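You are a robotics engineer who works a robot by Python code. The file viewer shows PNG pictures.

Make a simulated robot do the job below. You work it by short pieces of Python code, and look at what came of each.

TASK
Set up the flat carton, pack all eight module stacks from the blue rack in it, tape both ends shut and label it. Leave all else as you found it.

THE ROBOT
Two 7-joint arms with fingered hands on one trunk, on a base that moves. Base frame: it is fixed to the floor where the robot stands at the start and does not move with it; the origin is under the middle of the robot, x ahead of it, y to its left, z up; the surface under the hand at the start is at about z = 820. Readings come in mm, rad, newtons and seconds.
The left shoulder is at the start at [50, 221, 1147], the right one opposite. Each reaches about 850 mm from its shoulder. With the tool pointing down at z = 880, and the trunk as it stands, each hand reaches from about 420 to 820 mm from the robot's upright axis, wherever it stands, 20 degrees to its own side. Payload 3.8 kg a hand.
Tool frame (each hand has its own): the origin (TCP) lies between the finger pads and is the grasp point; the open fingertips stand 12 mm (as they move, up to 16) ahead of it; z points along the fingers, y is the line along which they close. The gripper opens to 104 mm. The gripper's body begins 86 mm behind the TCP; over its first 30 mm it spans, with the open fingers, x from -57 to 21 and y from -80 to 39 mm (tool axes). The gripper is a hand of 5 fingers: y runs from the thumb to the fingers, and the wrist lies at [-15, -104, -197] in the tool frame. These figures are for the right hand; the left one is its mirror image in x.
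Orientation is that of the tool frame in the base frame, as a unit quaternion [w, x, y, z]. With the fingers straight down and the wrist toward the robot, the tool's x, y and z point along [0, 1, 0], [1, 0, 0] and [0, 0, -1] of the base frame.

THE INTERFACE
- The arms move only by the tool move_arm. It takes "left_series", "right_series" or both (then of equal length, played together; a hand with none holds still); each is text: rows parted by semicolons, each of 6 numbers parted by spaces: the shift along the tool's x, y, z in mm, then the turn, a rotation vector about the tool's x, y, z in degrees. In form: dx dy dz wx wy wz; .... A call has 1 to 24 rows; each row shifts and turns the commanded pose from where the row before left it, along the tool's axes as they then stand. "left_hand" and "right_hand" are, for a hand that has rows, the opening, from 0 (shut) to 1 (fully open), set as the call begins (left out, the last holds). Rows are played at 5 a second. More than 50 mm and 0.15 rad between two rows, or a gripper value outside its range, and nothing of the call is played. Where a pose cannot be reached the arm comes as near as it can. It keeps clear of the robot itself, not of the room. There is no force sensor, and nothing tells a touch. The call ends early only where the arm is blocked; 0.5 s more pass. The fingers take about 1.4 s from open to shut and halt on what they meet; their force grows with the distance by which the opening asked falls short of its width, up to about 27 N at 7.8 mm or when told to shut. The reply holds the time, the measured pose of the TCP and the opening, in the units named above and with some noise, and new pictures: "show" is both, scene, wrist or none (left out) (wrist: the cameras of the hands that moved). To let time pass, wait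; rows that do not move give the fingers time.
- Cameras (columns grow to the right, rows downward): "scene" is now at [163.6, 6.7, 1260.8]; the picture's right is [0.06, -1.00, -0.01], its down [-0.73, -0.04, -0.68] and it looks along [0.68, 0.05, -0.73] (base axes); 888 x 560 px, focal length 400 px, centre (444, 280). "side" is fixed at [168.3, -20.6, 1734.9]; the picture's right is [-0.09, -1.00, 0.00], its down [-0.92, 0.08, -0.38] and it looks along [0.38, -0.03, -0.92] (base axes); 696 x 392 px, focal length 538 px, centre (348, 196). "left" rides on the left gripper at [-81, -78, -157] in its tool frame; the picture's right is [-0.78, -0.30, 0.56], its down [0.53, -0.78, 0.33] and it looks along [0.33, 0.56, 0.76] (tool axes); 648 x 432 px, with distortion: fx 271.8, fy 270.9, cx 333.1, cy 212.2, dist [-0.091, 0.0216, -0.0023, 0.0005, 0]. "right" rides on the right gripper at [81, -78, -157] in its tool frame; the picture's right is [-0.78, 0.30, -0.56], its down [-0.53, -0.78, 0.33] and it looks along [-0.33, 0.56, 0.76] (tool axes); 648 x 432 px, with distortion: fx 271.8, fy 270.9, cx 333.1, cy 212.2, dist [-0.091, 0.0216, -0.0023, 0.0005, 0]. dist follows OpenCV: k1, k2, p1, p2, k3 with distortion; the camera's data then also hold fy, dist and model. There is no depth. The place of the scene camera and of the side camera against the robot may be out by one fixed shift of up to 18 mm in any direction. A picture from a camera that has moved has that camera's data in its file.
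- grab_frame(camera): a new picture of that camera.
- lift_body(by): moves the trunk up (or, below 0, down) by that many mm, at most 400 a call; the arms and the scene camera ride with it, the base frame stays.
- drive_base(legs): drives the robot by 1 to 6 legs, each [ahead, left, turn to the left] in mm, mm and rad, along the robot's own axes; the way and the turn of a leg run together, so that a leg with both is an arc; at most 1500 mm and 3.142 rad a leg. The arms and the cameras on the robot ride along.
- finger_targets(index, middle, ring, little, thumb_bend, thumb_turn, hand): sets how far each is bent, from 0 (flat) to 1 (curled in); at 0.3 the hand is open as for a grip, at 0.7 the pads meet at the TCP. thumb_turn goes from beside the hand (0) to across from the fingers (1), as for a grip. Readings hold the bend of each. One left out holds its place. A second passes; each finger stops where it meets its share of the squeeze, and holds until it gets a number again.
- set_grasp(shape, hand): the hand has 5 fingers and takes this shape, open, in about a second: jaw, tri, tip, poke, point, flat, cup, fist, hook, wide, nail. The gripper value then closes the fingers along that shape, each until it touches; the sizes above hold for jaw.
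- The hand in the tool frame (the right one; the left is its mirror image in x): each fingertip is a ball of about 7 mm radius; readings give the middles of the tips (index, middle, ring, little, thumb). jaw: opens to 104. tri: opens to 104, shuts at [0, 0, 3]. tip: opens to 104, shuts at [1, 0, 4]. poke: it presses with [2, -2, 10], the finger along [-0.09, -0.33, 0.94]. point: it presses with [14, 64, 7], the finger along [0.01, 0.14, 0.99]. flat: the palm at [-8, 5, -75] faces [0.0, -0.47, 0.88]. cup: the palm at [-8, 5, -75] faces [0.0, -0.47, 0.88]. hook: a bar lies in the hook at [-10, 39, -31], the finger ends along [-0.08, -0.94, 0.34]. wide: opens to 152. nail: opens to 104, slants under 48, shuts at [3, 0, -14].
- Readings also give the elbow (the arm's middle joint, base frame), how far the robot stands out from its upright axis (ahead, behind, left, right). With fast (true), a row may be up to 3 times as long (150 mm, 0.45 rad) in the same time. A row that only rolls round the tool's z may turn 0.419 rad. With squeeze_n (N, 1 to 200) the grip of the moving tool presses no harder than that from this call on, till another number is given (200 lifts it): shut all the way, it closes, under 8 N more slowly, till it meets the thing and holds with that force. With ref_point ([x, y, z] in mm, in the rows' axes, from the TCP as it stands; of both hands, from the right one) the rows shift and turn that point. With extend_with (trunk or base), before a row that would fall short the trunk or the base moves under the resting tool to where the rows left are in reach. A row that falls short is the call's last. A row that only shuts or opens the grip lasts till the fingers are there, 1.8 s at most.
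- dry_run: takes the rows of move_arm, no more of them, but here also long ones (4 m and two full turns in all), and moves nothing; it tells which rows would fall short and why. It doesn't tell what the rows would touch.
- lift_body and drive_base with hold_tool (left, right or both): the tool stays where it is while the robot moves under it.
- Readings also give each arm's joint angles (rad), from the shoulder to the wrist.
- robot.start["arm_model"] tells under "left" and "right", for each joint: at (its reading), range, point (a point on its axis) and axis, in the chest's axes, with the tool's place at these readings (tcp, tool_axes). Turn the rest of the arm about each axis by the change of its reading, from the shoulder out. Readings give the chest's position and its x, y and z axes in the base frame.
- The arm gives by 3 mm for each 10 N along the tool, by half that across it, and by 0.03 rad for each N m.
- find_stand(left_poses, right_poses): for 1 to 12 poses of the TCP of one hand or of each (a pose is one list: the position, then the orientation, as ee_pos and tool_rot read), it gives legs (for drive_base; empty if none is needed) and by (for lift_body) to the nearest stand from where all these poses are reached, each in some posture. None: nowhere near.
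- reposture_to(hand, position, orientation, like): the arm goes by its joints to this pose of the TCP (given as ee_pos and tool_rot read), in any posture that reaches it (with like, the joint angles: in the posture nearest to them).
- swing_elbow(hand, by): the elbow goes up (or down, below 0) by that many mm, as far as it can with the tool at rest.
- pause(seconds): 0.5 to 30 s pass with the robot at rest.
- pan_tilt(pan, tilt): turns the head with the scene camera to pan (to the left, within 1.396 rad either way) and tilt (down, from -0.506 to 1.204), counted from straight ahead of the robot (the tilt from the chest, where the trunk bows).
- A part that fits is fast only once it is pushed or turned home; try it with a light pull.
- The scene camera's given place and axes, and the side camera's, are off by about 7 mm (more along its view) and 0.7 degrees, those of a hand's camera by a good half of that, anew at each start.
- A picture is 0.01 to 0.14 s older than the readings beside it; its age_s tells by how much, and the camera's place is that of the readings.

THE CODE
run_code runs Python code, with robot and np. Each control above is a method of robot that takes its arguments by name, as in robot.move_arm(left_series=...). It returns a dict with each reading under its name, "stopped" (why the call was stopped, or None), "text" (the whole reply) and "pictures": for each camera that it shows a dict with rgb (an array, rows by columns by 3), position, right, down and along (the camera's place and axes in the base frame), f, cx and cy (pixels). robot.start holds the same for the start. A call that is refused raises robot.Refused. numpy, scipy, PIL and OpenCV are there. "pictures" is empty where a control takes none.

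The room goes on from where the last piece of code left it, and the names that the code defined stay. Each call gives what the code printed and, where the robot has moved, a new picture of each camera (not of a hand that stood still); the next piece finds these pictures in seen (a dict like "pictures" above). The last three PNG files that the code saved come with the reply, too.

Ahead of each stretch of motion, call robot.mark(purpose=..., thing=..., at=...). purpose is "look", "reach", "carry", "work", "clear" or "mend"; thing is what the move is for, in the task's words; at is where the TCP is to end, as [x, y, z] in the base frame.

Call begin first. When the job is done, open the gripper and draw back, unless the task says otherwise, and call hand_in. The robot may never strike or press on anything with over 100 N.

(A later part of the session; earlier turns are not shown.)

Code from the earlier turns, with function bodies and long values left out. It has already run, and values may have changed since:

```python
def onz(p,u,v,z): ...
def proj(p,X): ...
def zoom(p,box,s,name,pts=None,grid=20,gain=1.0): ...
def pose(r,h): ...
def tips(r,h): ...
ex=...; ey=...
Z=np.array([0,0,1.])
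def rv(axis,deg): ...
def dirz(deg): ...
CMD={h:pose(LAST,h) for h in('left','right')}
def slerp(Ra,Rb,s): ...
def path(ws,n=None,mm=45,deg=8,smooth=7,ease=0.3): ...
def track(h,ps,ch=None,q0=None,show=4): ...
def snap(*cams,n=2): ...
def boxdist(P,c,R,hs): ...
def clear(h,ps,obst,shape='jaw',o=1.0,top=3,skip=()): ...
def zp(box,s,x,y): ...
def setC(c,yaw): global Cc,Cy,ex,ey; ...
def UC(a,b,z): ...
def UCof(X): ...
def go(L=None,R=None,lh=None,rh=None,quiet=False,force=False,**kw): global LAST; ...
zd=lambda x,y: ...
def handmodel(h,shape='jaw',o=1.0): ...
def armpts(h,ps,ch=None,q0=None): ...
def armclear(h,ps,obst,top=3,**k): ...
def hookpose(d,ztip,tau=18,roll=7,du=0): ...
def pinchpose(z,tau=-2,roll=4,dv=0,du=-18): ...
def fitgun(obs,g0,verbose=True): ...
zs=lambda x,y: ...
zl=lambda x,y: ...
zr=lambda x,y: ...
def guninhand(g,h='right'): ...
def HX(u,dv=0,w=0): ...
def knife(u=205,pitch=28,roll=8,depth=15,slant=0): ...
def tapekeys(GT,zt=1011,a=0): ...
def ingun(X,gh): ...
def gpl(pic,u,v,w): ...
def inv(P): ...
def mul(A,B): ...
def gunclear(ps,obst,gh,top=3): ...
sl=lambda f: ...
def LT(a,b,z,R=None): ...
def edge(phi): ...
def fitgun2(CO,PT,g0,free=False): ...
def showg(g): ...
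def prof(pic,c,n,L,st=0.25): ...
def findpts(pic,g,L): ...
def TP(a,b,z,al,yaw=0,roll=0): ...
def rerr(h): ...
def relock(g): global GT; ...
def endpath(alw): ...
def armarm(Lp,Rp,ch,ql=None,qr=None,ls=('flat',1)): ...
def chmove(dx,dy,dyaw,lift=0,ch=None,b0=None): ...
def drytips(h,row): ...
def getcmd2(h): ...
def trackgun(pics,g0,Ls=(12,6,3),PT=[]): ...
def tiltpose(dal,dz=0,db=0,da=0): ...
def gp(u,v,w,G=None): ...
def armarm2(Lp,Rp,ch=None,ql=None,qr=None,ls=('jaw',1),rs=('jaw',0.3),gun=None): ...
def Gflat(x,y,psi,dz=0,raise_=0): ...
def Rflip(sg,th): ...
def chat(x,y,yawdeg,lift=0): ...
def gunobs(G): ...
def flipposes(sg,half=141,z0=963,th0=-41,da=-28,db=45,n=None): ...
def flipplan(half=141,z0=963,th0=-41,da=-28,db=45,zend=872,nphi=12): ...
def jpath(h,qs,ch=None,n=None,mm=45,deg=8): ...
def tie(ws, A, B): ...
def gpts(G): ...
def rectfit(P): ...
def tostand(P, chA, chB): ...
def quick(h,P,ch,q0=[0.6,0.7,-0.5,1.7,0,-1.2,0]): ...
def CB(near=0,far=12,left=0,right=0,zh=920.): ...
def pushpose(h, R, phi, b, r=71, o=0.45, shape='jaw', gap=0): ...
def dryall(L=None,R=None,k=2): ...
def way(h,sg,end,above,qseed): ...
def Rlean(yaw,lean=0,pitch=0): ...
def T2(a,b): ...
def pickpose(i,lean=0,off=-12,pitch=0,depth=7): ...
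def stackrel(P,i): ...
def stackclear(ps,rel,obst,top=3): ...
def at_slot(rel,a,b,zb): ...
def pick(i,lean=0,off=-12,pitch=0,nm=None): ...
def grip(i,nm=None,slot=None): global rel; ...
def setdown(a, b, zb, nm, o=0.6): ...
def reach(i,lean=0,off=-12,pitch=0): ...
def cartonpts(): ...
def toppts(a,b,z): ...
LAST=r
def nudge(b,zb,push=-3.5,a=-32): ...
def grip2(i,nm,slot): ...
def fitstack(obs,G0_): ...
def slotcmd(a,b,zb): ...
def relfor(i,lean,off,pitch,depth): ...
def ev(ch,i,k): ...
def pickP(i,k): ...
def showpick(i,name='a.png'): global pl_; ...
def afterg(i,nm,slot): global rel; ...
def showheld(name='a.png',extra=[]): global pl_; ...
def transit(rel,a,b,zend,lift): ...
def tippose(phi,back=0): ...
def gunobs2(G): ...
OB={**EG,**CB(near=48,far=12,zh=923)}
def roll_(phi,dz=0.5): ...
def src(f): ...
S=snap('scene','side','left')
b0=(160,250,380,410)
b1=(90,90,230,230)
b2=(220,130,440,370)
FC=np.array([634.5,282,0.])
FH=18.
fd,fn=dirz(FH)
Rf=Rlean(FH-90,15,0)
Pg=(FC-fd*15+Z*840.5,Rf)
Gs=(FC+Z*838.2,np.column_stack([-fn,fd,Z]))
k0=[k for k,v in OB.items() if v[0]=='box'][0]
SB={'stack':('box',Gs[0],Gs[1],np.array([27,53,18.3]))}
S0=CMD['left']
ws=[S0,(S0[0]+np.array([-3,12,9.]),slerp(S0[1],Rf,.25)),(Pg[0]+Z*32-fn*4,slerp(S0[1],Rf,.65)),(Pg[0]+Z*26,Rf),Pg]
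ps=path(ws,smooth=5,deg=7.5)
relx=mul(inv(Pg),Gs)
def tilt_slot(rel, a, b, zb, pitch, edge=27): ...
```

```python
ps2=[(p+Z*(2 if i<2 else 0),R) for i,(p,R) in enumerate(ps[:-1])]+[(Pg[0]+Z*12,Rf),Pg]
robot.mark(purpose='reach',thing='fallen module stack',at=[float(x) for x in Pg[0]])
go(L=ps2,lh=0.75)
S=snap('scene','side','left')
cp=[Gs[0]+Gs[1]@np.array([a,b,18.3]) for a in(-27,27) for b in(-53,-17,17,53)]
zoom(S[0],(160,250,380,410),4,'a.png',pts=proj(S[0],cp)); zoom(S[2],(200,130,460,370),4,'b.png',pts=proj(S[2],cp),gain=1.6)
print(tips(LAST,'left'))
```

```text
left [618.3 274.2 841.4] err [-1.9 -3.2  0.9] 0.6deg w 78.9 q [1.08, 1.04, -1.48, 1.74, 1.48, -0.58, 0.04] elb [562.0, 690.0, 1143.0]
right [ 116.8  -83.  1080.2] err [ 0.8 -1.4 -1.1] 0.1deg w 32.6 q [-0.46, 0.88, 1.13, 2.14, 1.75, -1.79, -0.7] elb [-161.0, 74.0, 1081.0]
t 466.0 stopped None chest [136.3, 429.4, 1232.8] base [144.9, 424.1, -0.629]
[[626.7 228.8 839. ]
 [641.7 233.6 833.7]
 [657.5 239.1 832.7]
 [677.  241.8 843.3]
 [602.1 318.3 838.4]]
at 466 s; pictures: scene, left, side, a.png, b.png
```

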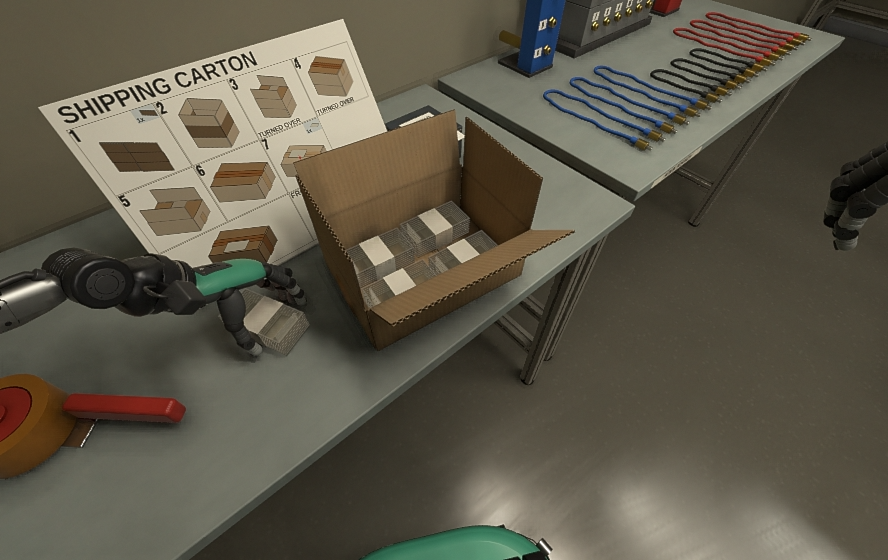

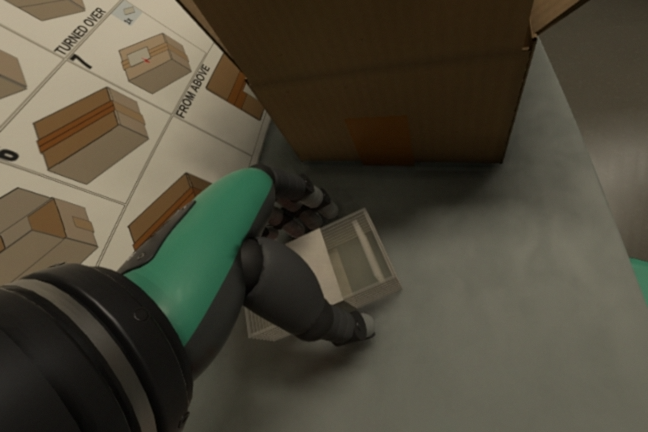

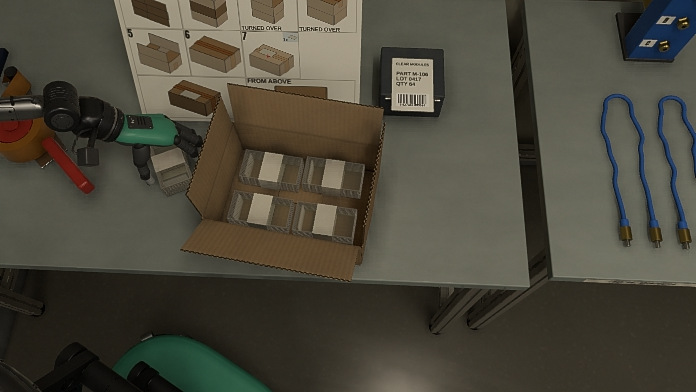

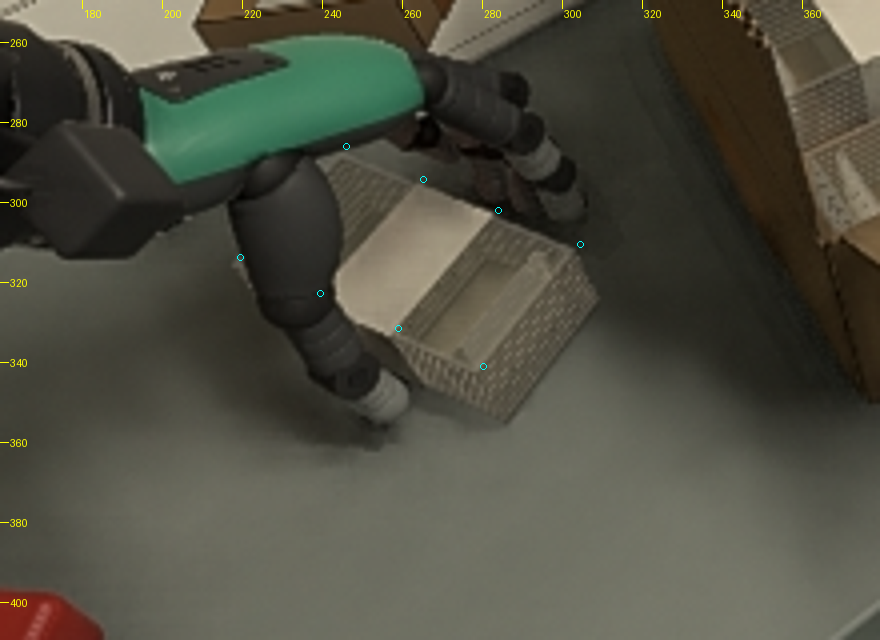

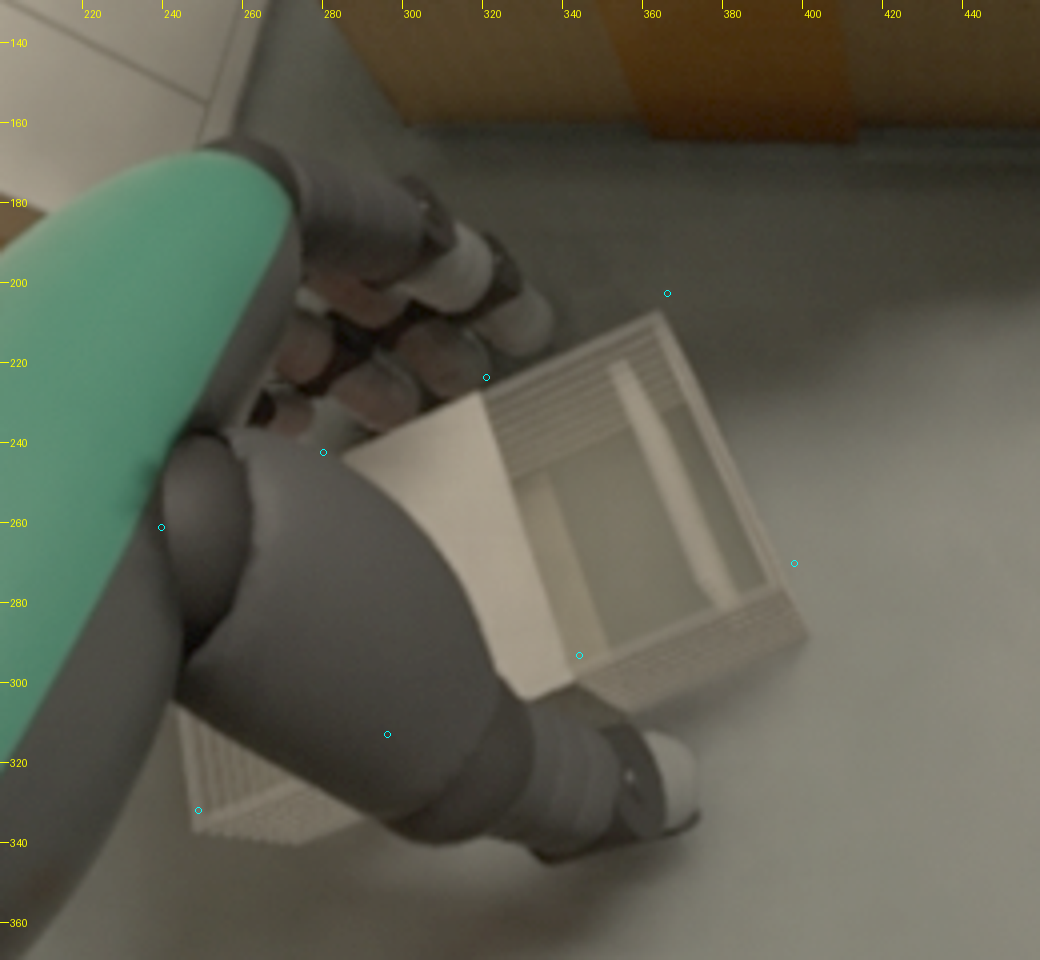

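```python
Pg2=(Pg[0]+fn*4+fd*2,Rf)
go(L=[Pg2]*3,lh=0.0,quiet=True)
if LAST['left_width']>48: LAST=robot.pause(seconds=0.5)
print(LAST['left_width'],LAST['left_bend'],LAST['left_fingertips'])
P=pose(LAST,'left'); T=tips(LAST,'left'); d=((T[:3].mean(0)+T[4])/2-Gs[0])@Gs[1][:,0]; print(d)
rel=mul(inv(P),(Gs[0]+Gs[1][:,0]*d,Gs[1])); print(rel[0])
showheld()
def tpath(rel,a,b,zb,pit,ws0):
    P=tilt_slot(rel,a,b,zb+1.5,pit)
    ws=ws0+[at_slot(rel,(25+a)/2,60 if b<0 else 52,1040),tilt_slot(rel,a*.6,b+10 if b<0 else 48,975 if b<0 else 995,pit*.5),tilt_slot(rel,a-8,b,zb+45,pit),tilt_slot(rel,a-1,b,zb+10,pit)]
    return ws
p,R=CMD['left']; lift=[(p+Z*z,R) for z in(8,28,56)]
Pm=at_slot(rel,40,215,1040)
ws0=[lift[-1],(p+Z*110+fn*10-fd*10,slerp(R,Pm[1],.15)),(at_slot(rel,45,245,1005)[0],slerp(R,Pm[1],.6)),(at_slot(rel,40,190,1040)[0],slerp(R,Pm[1],.9))]
ps=lift+path(tpath(rel,36,-54,863.5,9,ws0),smooth=12,mm=35,deg=7)
print(len(ps),track('left',ps,show=0)[1:]); clear('left',ps,OB,'jaw',0.5,5); stackclear(ps,rel,OB,5); armclear('left',ps,OB)
```

```text
52.7 [0.52, 0.51, 0.54, 0.55, 0.47, 1.0] [[-6.2, 30.0, 3.6], [11.5, 32.4, 4.5], [28.4, 27.9, 0.7], [42.9, 29.1, -11.8], [-0.1, -38.0, 3.0]]
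-5.634845464792562
[17.  -3.9  0.2]
23 (np.float64(0.0020902680889107778), np.float64(0.362672275504461))
left clear: [((3, 'mid', 22), 'farF'), ((3, 'mid', 22), 'farW'), ((14, 'ring', 0), 'table'), ((35, 'cam', 22), 'rightF'), ((37, 'mid', 12), 'leftF')]
stack clear: [((5, 0), 'table'), ((22, 22), 'rightW'), ((23, 21), 'rightF'), ((25, 11), 'leftF'), ((29, 22), 'farW')]
left arm clear: [((48, 7, 22), 'leftF'), ((52, 9, 22), 'nearF'), ((87, 9, 22), 'rightF')]
at 468 s; pictures: scene, left, side, a.png
```

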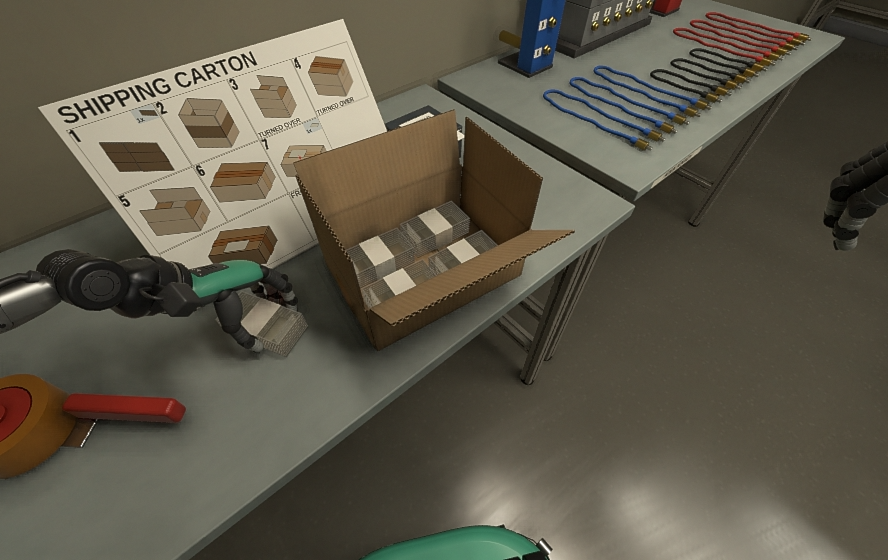

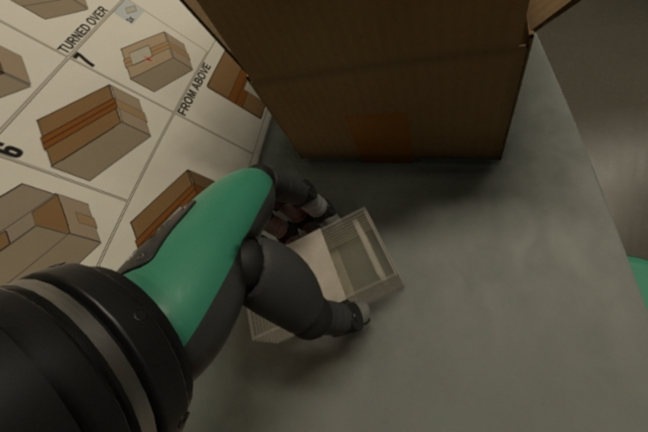

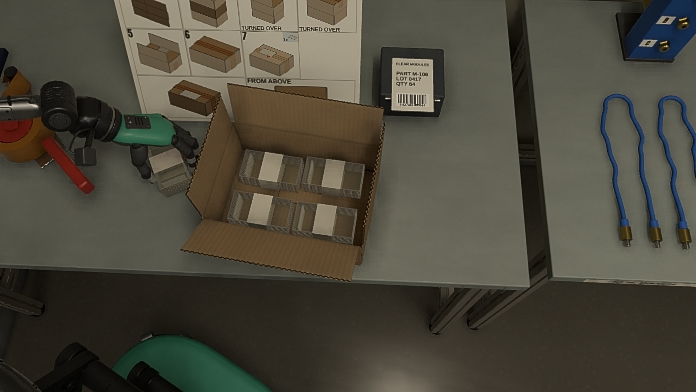

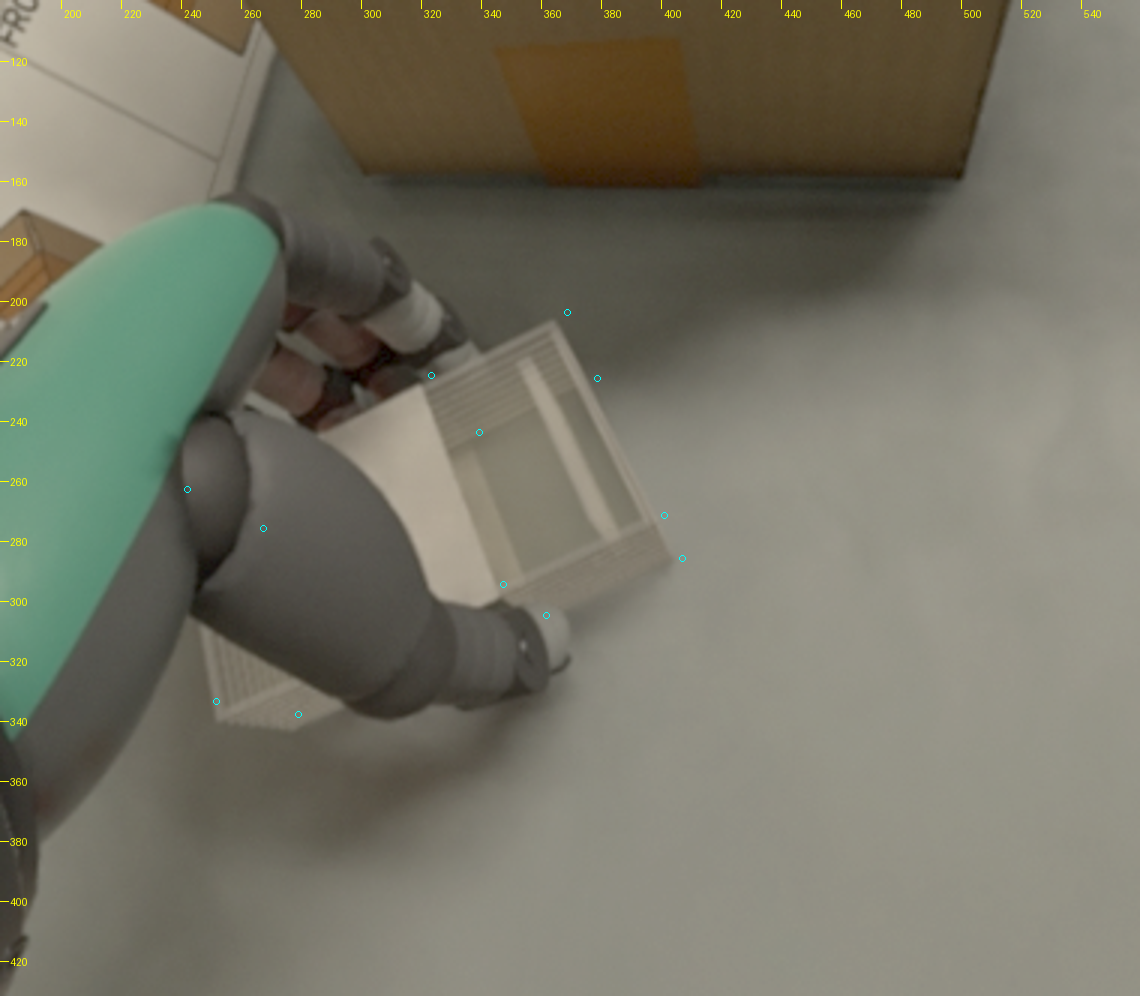

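```python
r=robot.grab_frame(camera='left')
print(r['text'][:700] if 'text' in r else r.keys())
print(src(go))
```

```text
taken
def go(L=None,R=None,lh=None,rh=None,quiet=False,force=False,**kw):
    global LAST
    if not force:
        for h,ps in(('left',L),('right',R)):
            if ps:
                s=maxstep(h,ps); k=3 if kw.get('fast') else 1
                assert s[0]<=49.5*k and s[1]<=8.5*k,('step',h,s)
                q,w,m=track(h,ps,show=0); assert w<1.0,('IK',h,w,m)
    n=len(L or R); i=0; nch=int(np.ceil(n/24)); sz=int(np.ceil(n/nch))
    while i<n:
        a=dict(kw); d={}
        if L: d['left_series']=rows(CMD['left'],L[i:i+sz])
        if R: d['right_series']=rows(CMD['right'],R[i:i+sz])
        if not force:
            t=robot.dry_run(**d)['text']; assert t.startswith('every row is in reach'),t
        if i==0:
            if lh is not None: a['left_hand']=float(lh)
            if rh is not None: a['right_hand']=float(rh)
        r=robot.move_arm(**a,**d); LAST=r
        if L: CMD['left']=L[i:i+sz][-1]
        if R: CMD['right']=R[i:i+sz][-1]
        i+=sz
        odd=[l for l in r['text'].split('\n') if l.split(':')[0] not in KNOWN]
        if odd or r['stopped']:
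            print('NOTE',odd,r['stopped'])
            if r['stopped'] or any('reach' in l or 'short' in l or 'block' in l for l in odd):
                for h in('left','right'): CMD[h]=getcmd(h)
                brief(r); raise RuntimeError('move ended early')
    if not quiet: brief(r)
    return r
at 468 s; pictures: none, as the robot has not moved
```

```python
robot.mark(purpose='carry',thing='module stack 5 into the carton',at=[float(x) for x in ps[-1][0]])
go(L=[CMD['left'],lift[0],(lift[0][0]+Z*10,lift[0][1])],lh=0.0,squeeze_n=200)
print(LAST['left_width'],LAST['left_bend'],LAST['left_fingertips'])
showheld()
```

```text
left [618.7 280.1 859.5] err [-2.2 -1.7  1. ] 0.3deg w 42.2 q [1.1, 1.08, -1.46, 1.78, 1.49, -0.62, 0.05] elb [557.0, 698.0, 1153.0]
right [ 116.7  -83.  1080.1] err [ 0.7 -1.4 -1.2] 0.1deg w 32.6 q [-0.46, 0.88, 1.13, 2.14, 1.75, -1.79, -0.7] elb [-158.0, 75.0, 1081.0]
t 468.6 stopped None chest [136.2, 429.4, 1232.8] base [144.8, 424.1, -0.631]
42.2 [0.53, 0.54, 0.54, 0.56, 0.55, 1.0] [[-7.5, 28.9, 4.5], [10.9, 28.8, 4.4], [28.7, 28.3, -0.5], [41.8, 27.7, -11.8], [-1.4, -34.2, 2.7]]
at 469 s; pictures: scene, left, side, a.png
```

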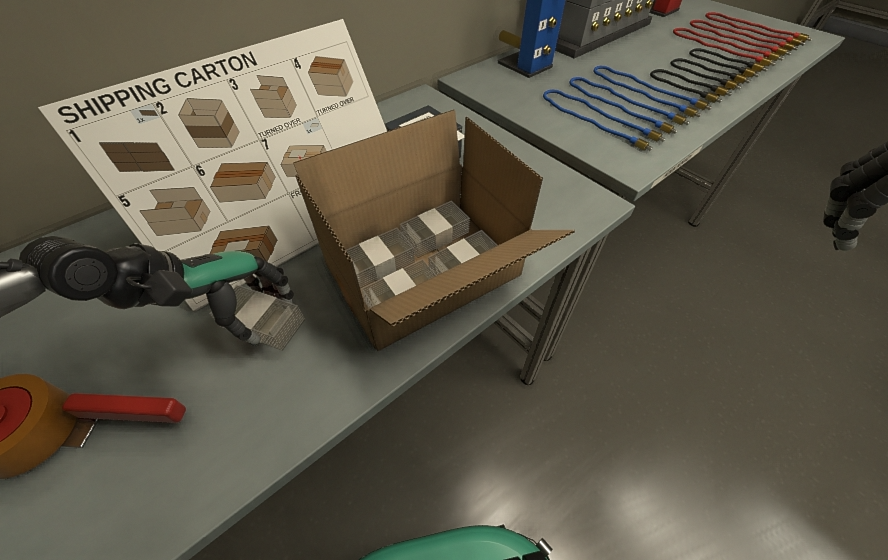

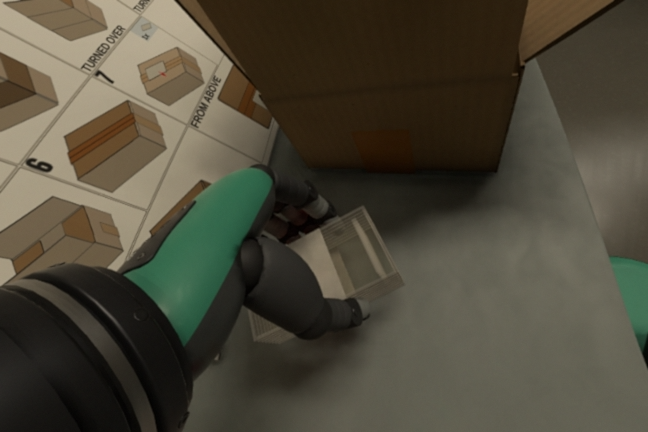

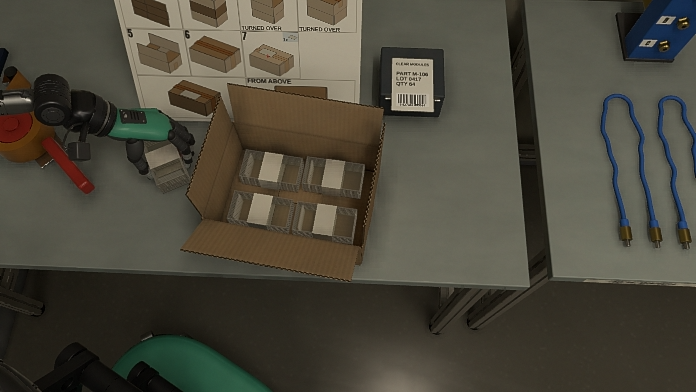

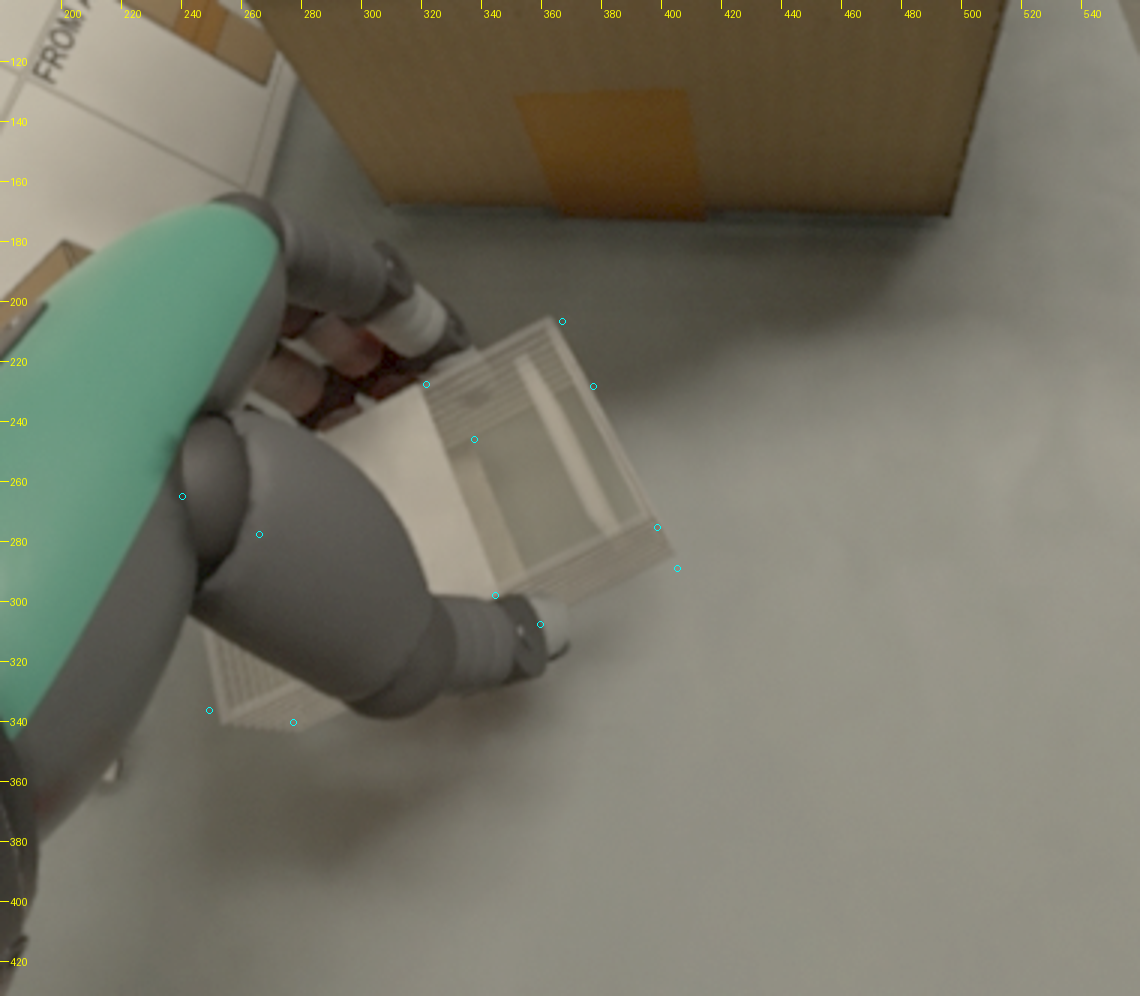

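```python
rel=(rel[0]+np.array([0.5,1.0,0]),rel[1])
p,R=CMD['left']; lift=[(p+Z*z,R) for z in(14,38)]
ws0=[lift[-1],(p+Z*92+fn*10-fd*10,slerp(R,Pm[1],.15)),(at_slot(rel,45,245,1005)[0],slerp(R,Pm[1],.6)),(at_slot(rel,40,190,1040)[0],slerp(R,Pm[1],.9))]
ps=lift+path(tpath(rel,36,-54,863.5,9,ws0),smooth=12,mm=35,deg=7)
go(L=ps)
print(LAST['left_width'],LAST['left_fingertips'])
showheld(extra=toppts(54,-53,864)+toppts(-34,-54,864)+toppts(48,60,864))
S=snap('scene','side')
G=mul(pose(LAST,'left'),rel); cp=[G[0]+G[1]@np.array([a,b,z]) for a in(-27,27) for b in(-53,53) for z in(18.5,)]
zoom(S[1],(180,70,400,290),4,'b.png',pts=proj(S[1],cp+cartonpts())); zoom(S[0],(280,90,600,360),3,'c.png',pts=proj(S[0],cp+cartonpts()))
```

```text
left [551.5 -29.9 898. ] err [-1.3 -4.2 -0.2] 0.3deg w 41.3 q [1.29, -0.06, -1.61, 1.1, 0.43, -1.24, 1.85] elb [495.0, 384.0, 1130.0]
right [ 116.9  -83.3 1080. ] err [ 0.9 -1.7 -1.3] 0.1deg w 32.6 q [-0.46, 0.88, 1.13, 2.14, 1.76, -1.79, -0.7] elb [-161.0, 78.0, 1080.0]
t 473.4 stopped None chest [138.9, 429.3, 1232.6] base [144.8, 424.1, -0.631]
41.3 [[-7.0, 27.7, 4.0], [10.3, 27.0, 2.7], [27.8, 27.3, -0.4], [42.2, 27.2, -11.8], [-0.4, -36.1, 4.0]]
at 473 s; pictures: scene, left, side, a.png, b.png, c.png
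```

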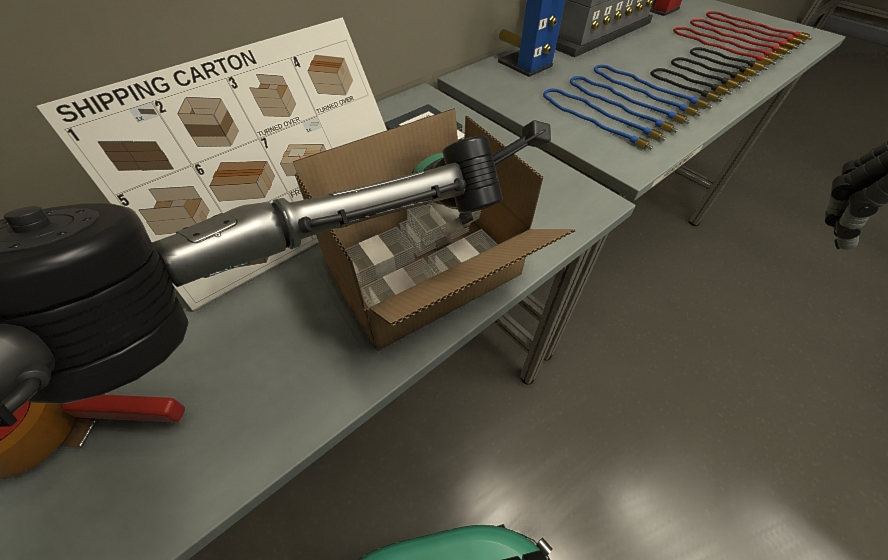

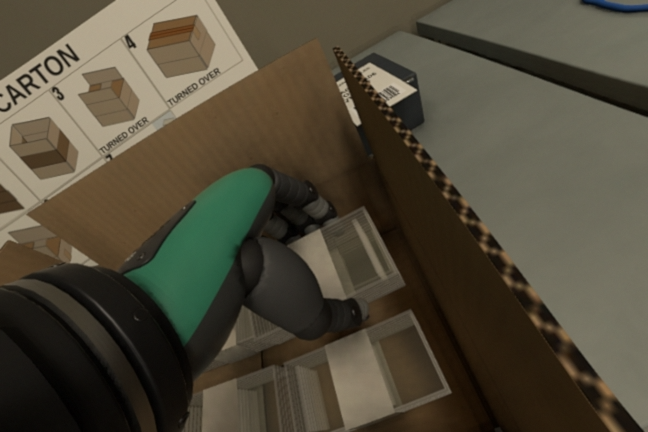

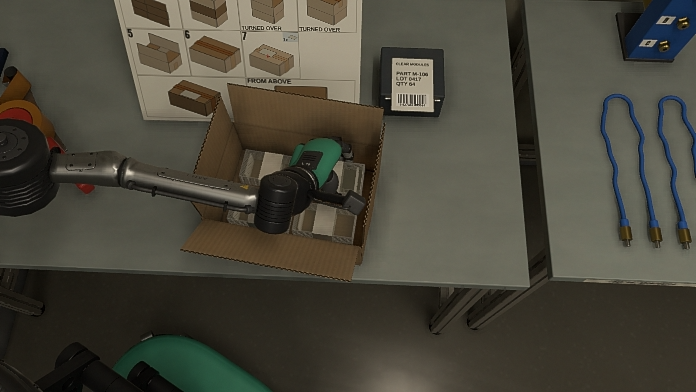

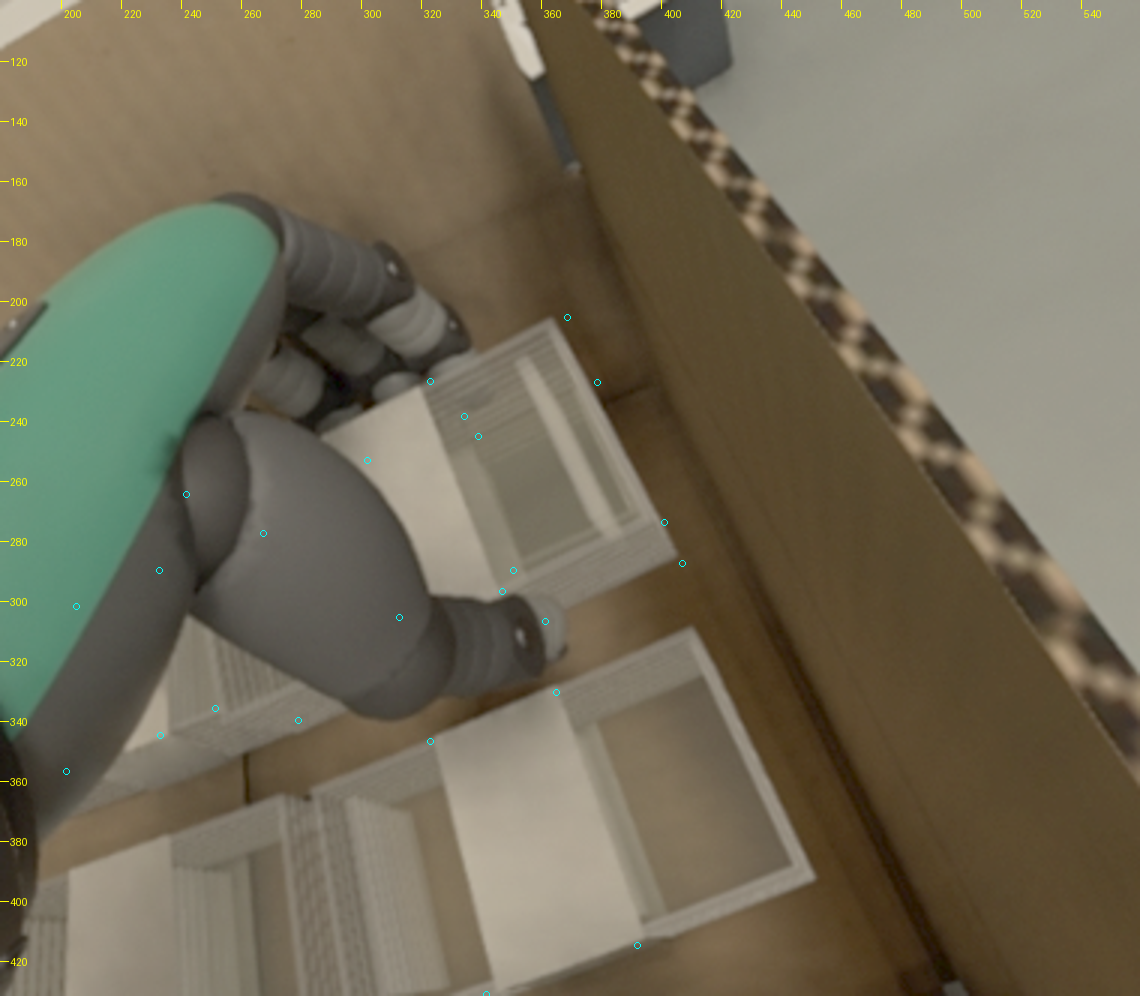

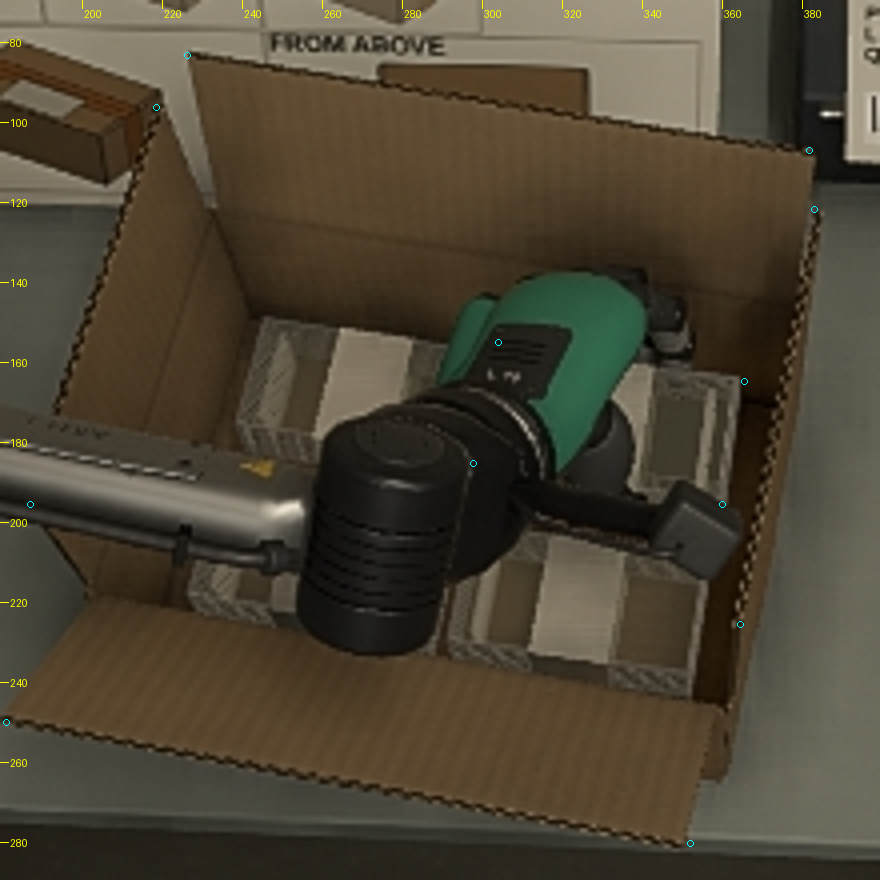

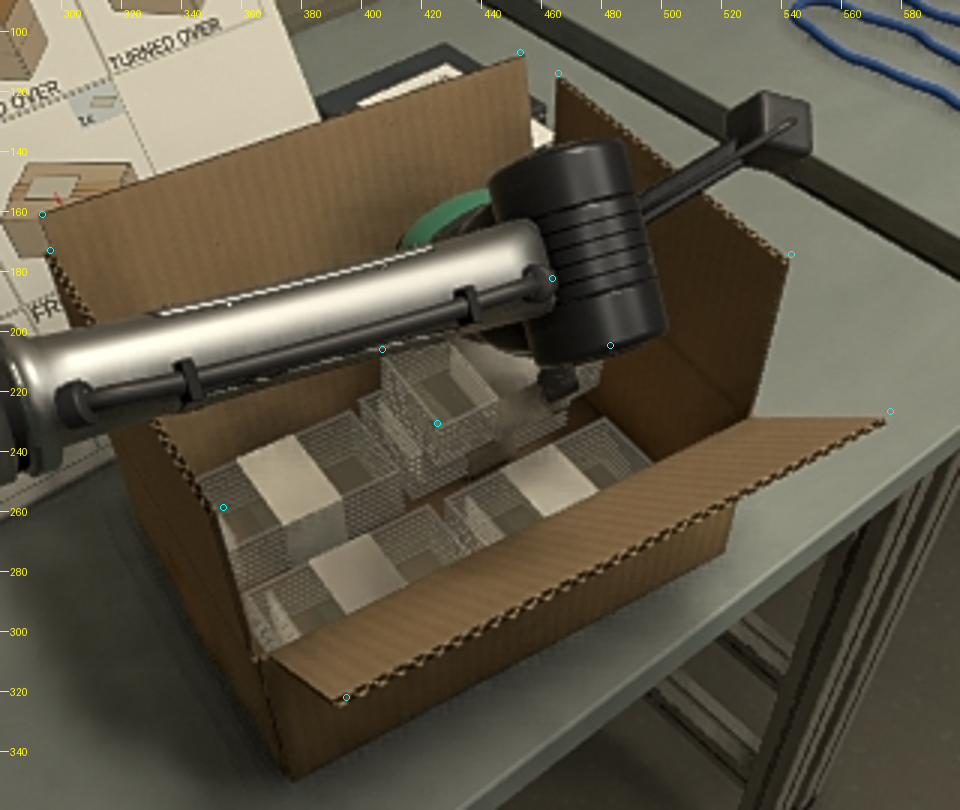

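```python
def setdown2(a,b,zb,pit,nm,o=0.6):
    e=pose(LAST,'left')[0]-CMD['left'][0]; P=tilt_slot(rel,a,b,zb,pit); T=(P[0]-e,P[1])
    go(L=[(T[0]+Z*3,T[1]),(T[0]-Z*0.5,T[1])],quiet=True); G=mul(pose(LAST,'left'),rel); print('err before',e.round(1),'stack at',UCof(G[0]))
    robot.mark(purpose='clear',thing='module stack %d'%nm,at=[float(x) for x in CMD['left'][0]+Z*200])
    go(L=[CMD['left']],lh=o,quiet=True); print(LAST['left_width'],LAST['left_fingertips'])
    p,R=CMD['left']; a_,b_,_=UCof(p)
    go(L=[(p+Z*12,R),(p+Z*40-ex*a_*.1,R),(p+Z*80-ex*a_*.35+ey*(8 if b_<0 else -4),R)],quiet=True)
setdown2(37,-55,863.5,9,5,o=0.62)
pl_=snap('left',n=2); zoom(pl_,(180,130,560,432),3,'a.png',gain=1.8,pts=proj(pl_,toppts(37,-55,900.5)+toppts(-34,-54,864)))
S=snap('scene','side'); zoom(S[0],(280,90,600,360),3,'c.png',pts=proj(S[0],toppts(37,-55,900.5)+cartonpts()))
```

```text
err before [-1.3 -4.2 -0.2] stack at [ 35.5 -52.6 883. ]
67.6 [[-6.6, 38.7, 4.2], [10.7, 44.2, 3.0], [28.3, 39.4, -0.1], [43.4, 42.5, -11.9], [0.0, -40.6, 2.6]]
at 477 s; pictures: scene, left, side, a.png, c.png
```

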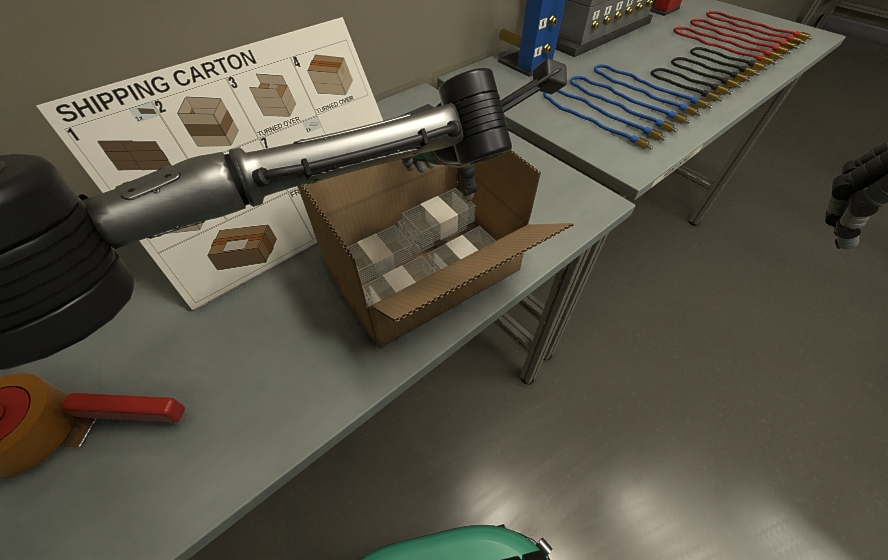

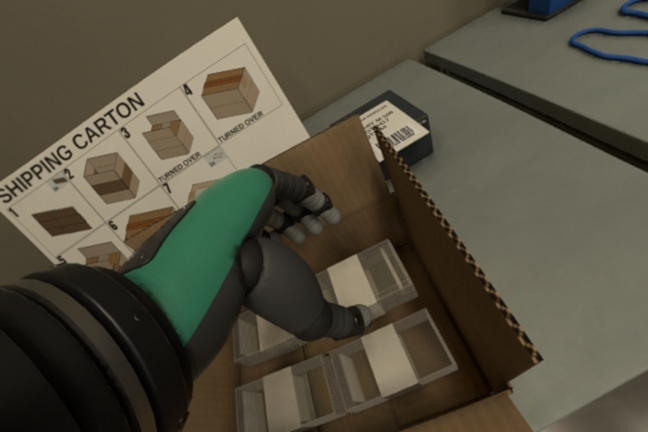

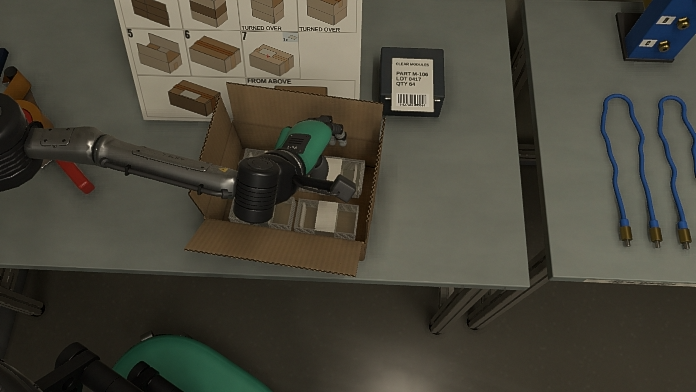

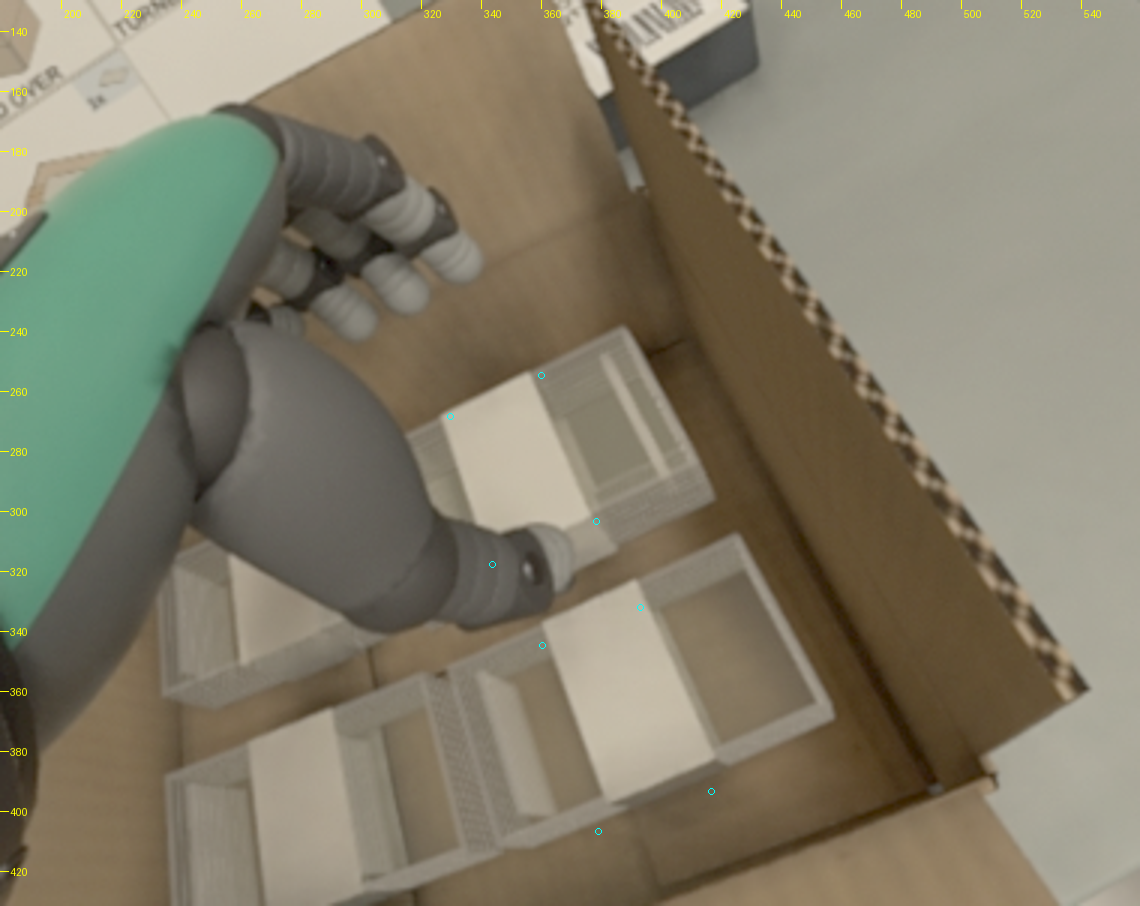

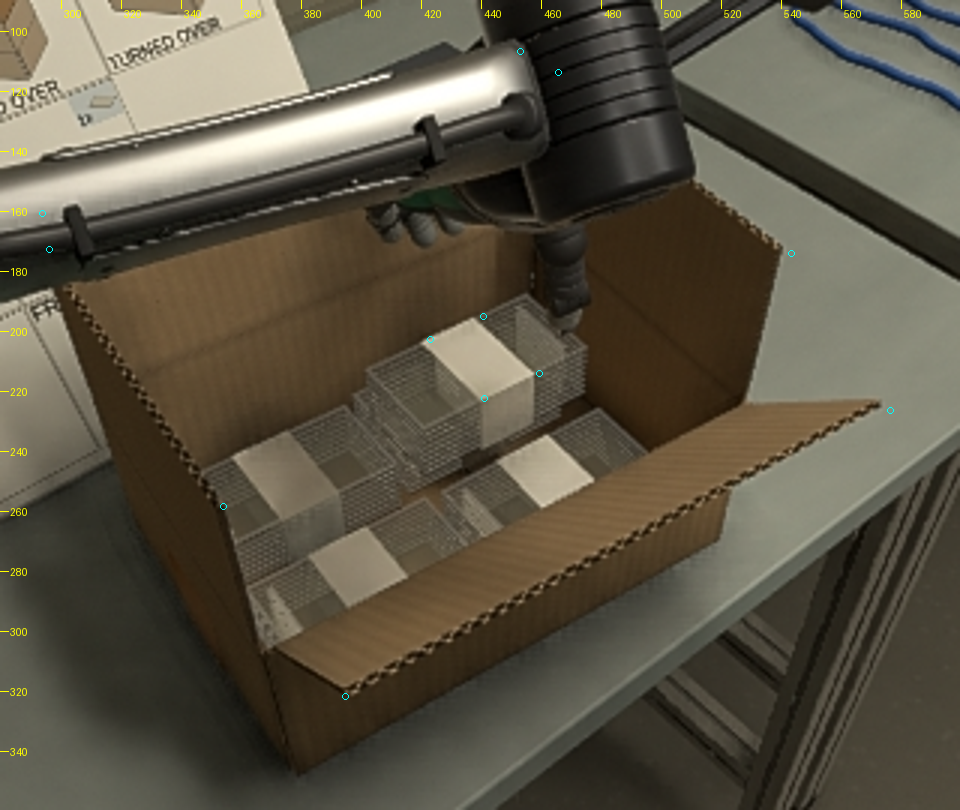

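```python
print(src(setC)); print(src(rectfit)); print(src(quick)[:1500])
zoom(S[1],(170,70,400,290),4,'b.png',pts=proj(S[1],cartonpts()))
```

```text
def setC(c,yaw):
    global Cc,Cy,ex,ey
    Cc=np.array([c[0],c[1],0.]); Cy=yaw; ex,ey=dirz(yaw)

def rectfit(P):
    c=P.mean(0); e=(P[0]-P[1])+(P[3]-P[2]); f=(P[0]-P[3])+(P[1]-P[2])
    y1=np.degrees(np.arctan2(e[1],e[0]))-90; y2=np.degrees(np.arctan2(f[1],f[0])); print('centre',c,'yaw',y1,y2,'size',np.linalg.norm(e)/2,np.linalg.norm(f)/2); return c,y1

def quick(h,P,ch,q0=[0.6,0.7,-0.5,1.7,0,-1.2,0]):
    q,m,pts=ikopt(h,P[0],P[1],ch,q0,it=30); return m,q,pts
at 477 s; pictures: b.png
```

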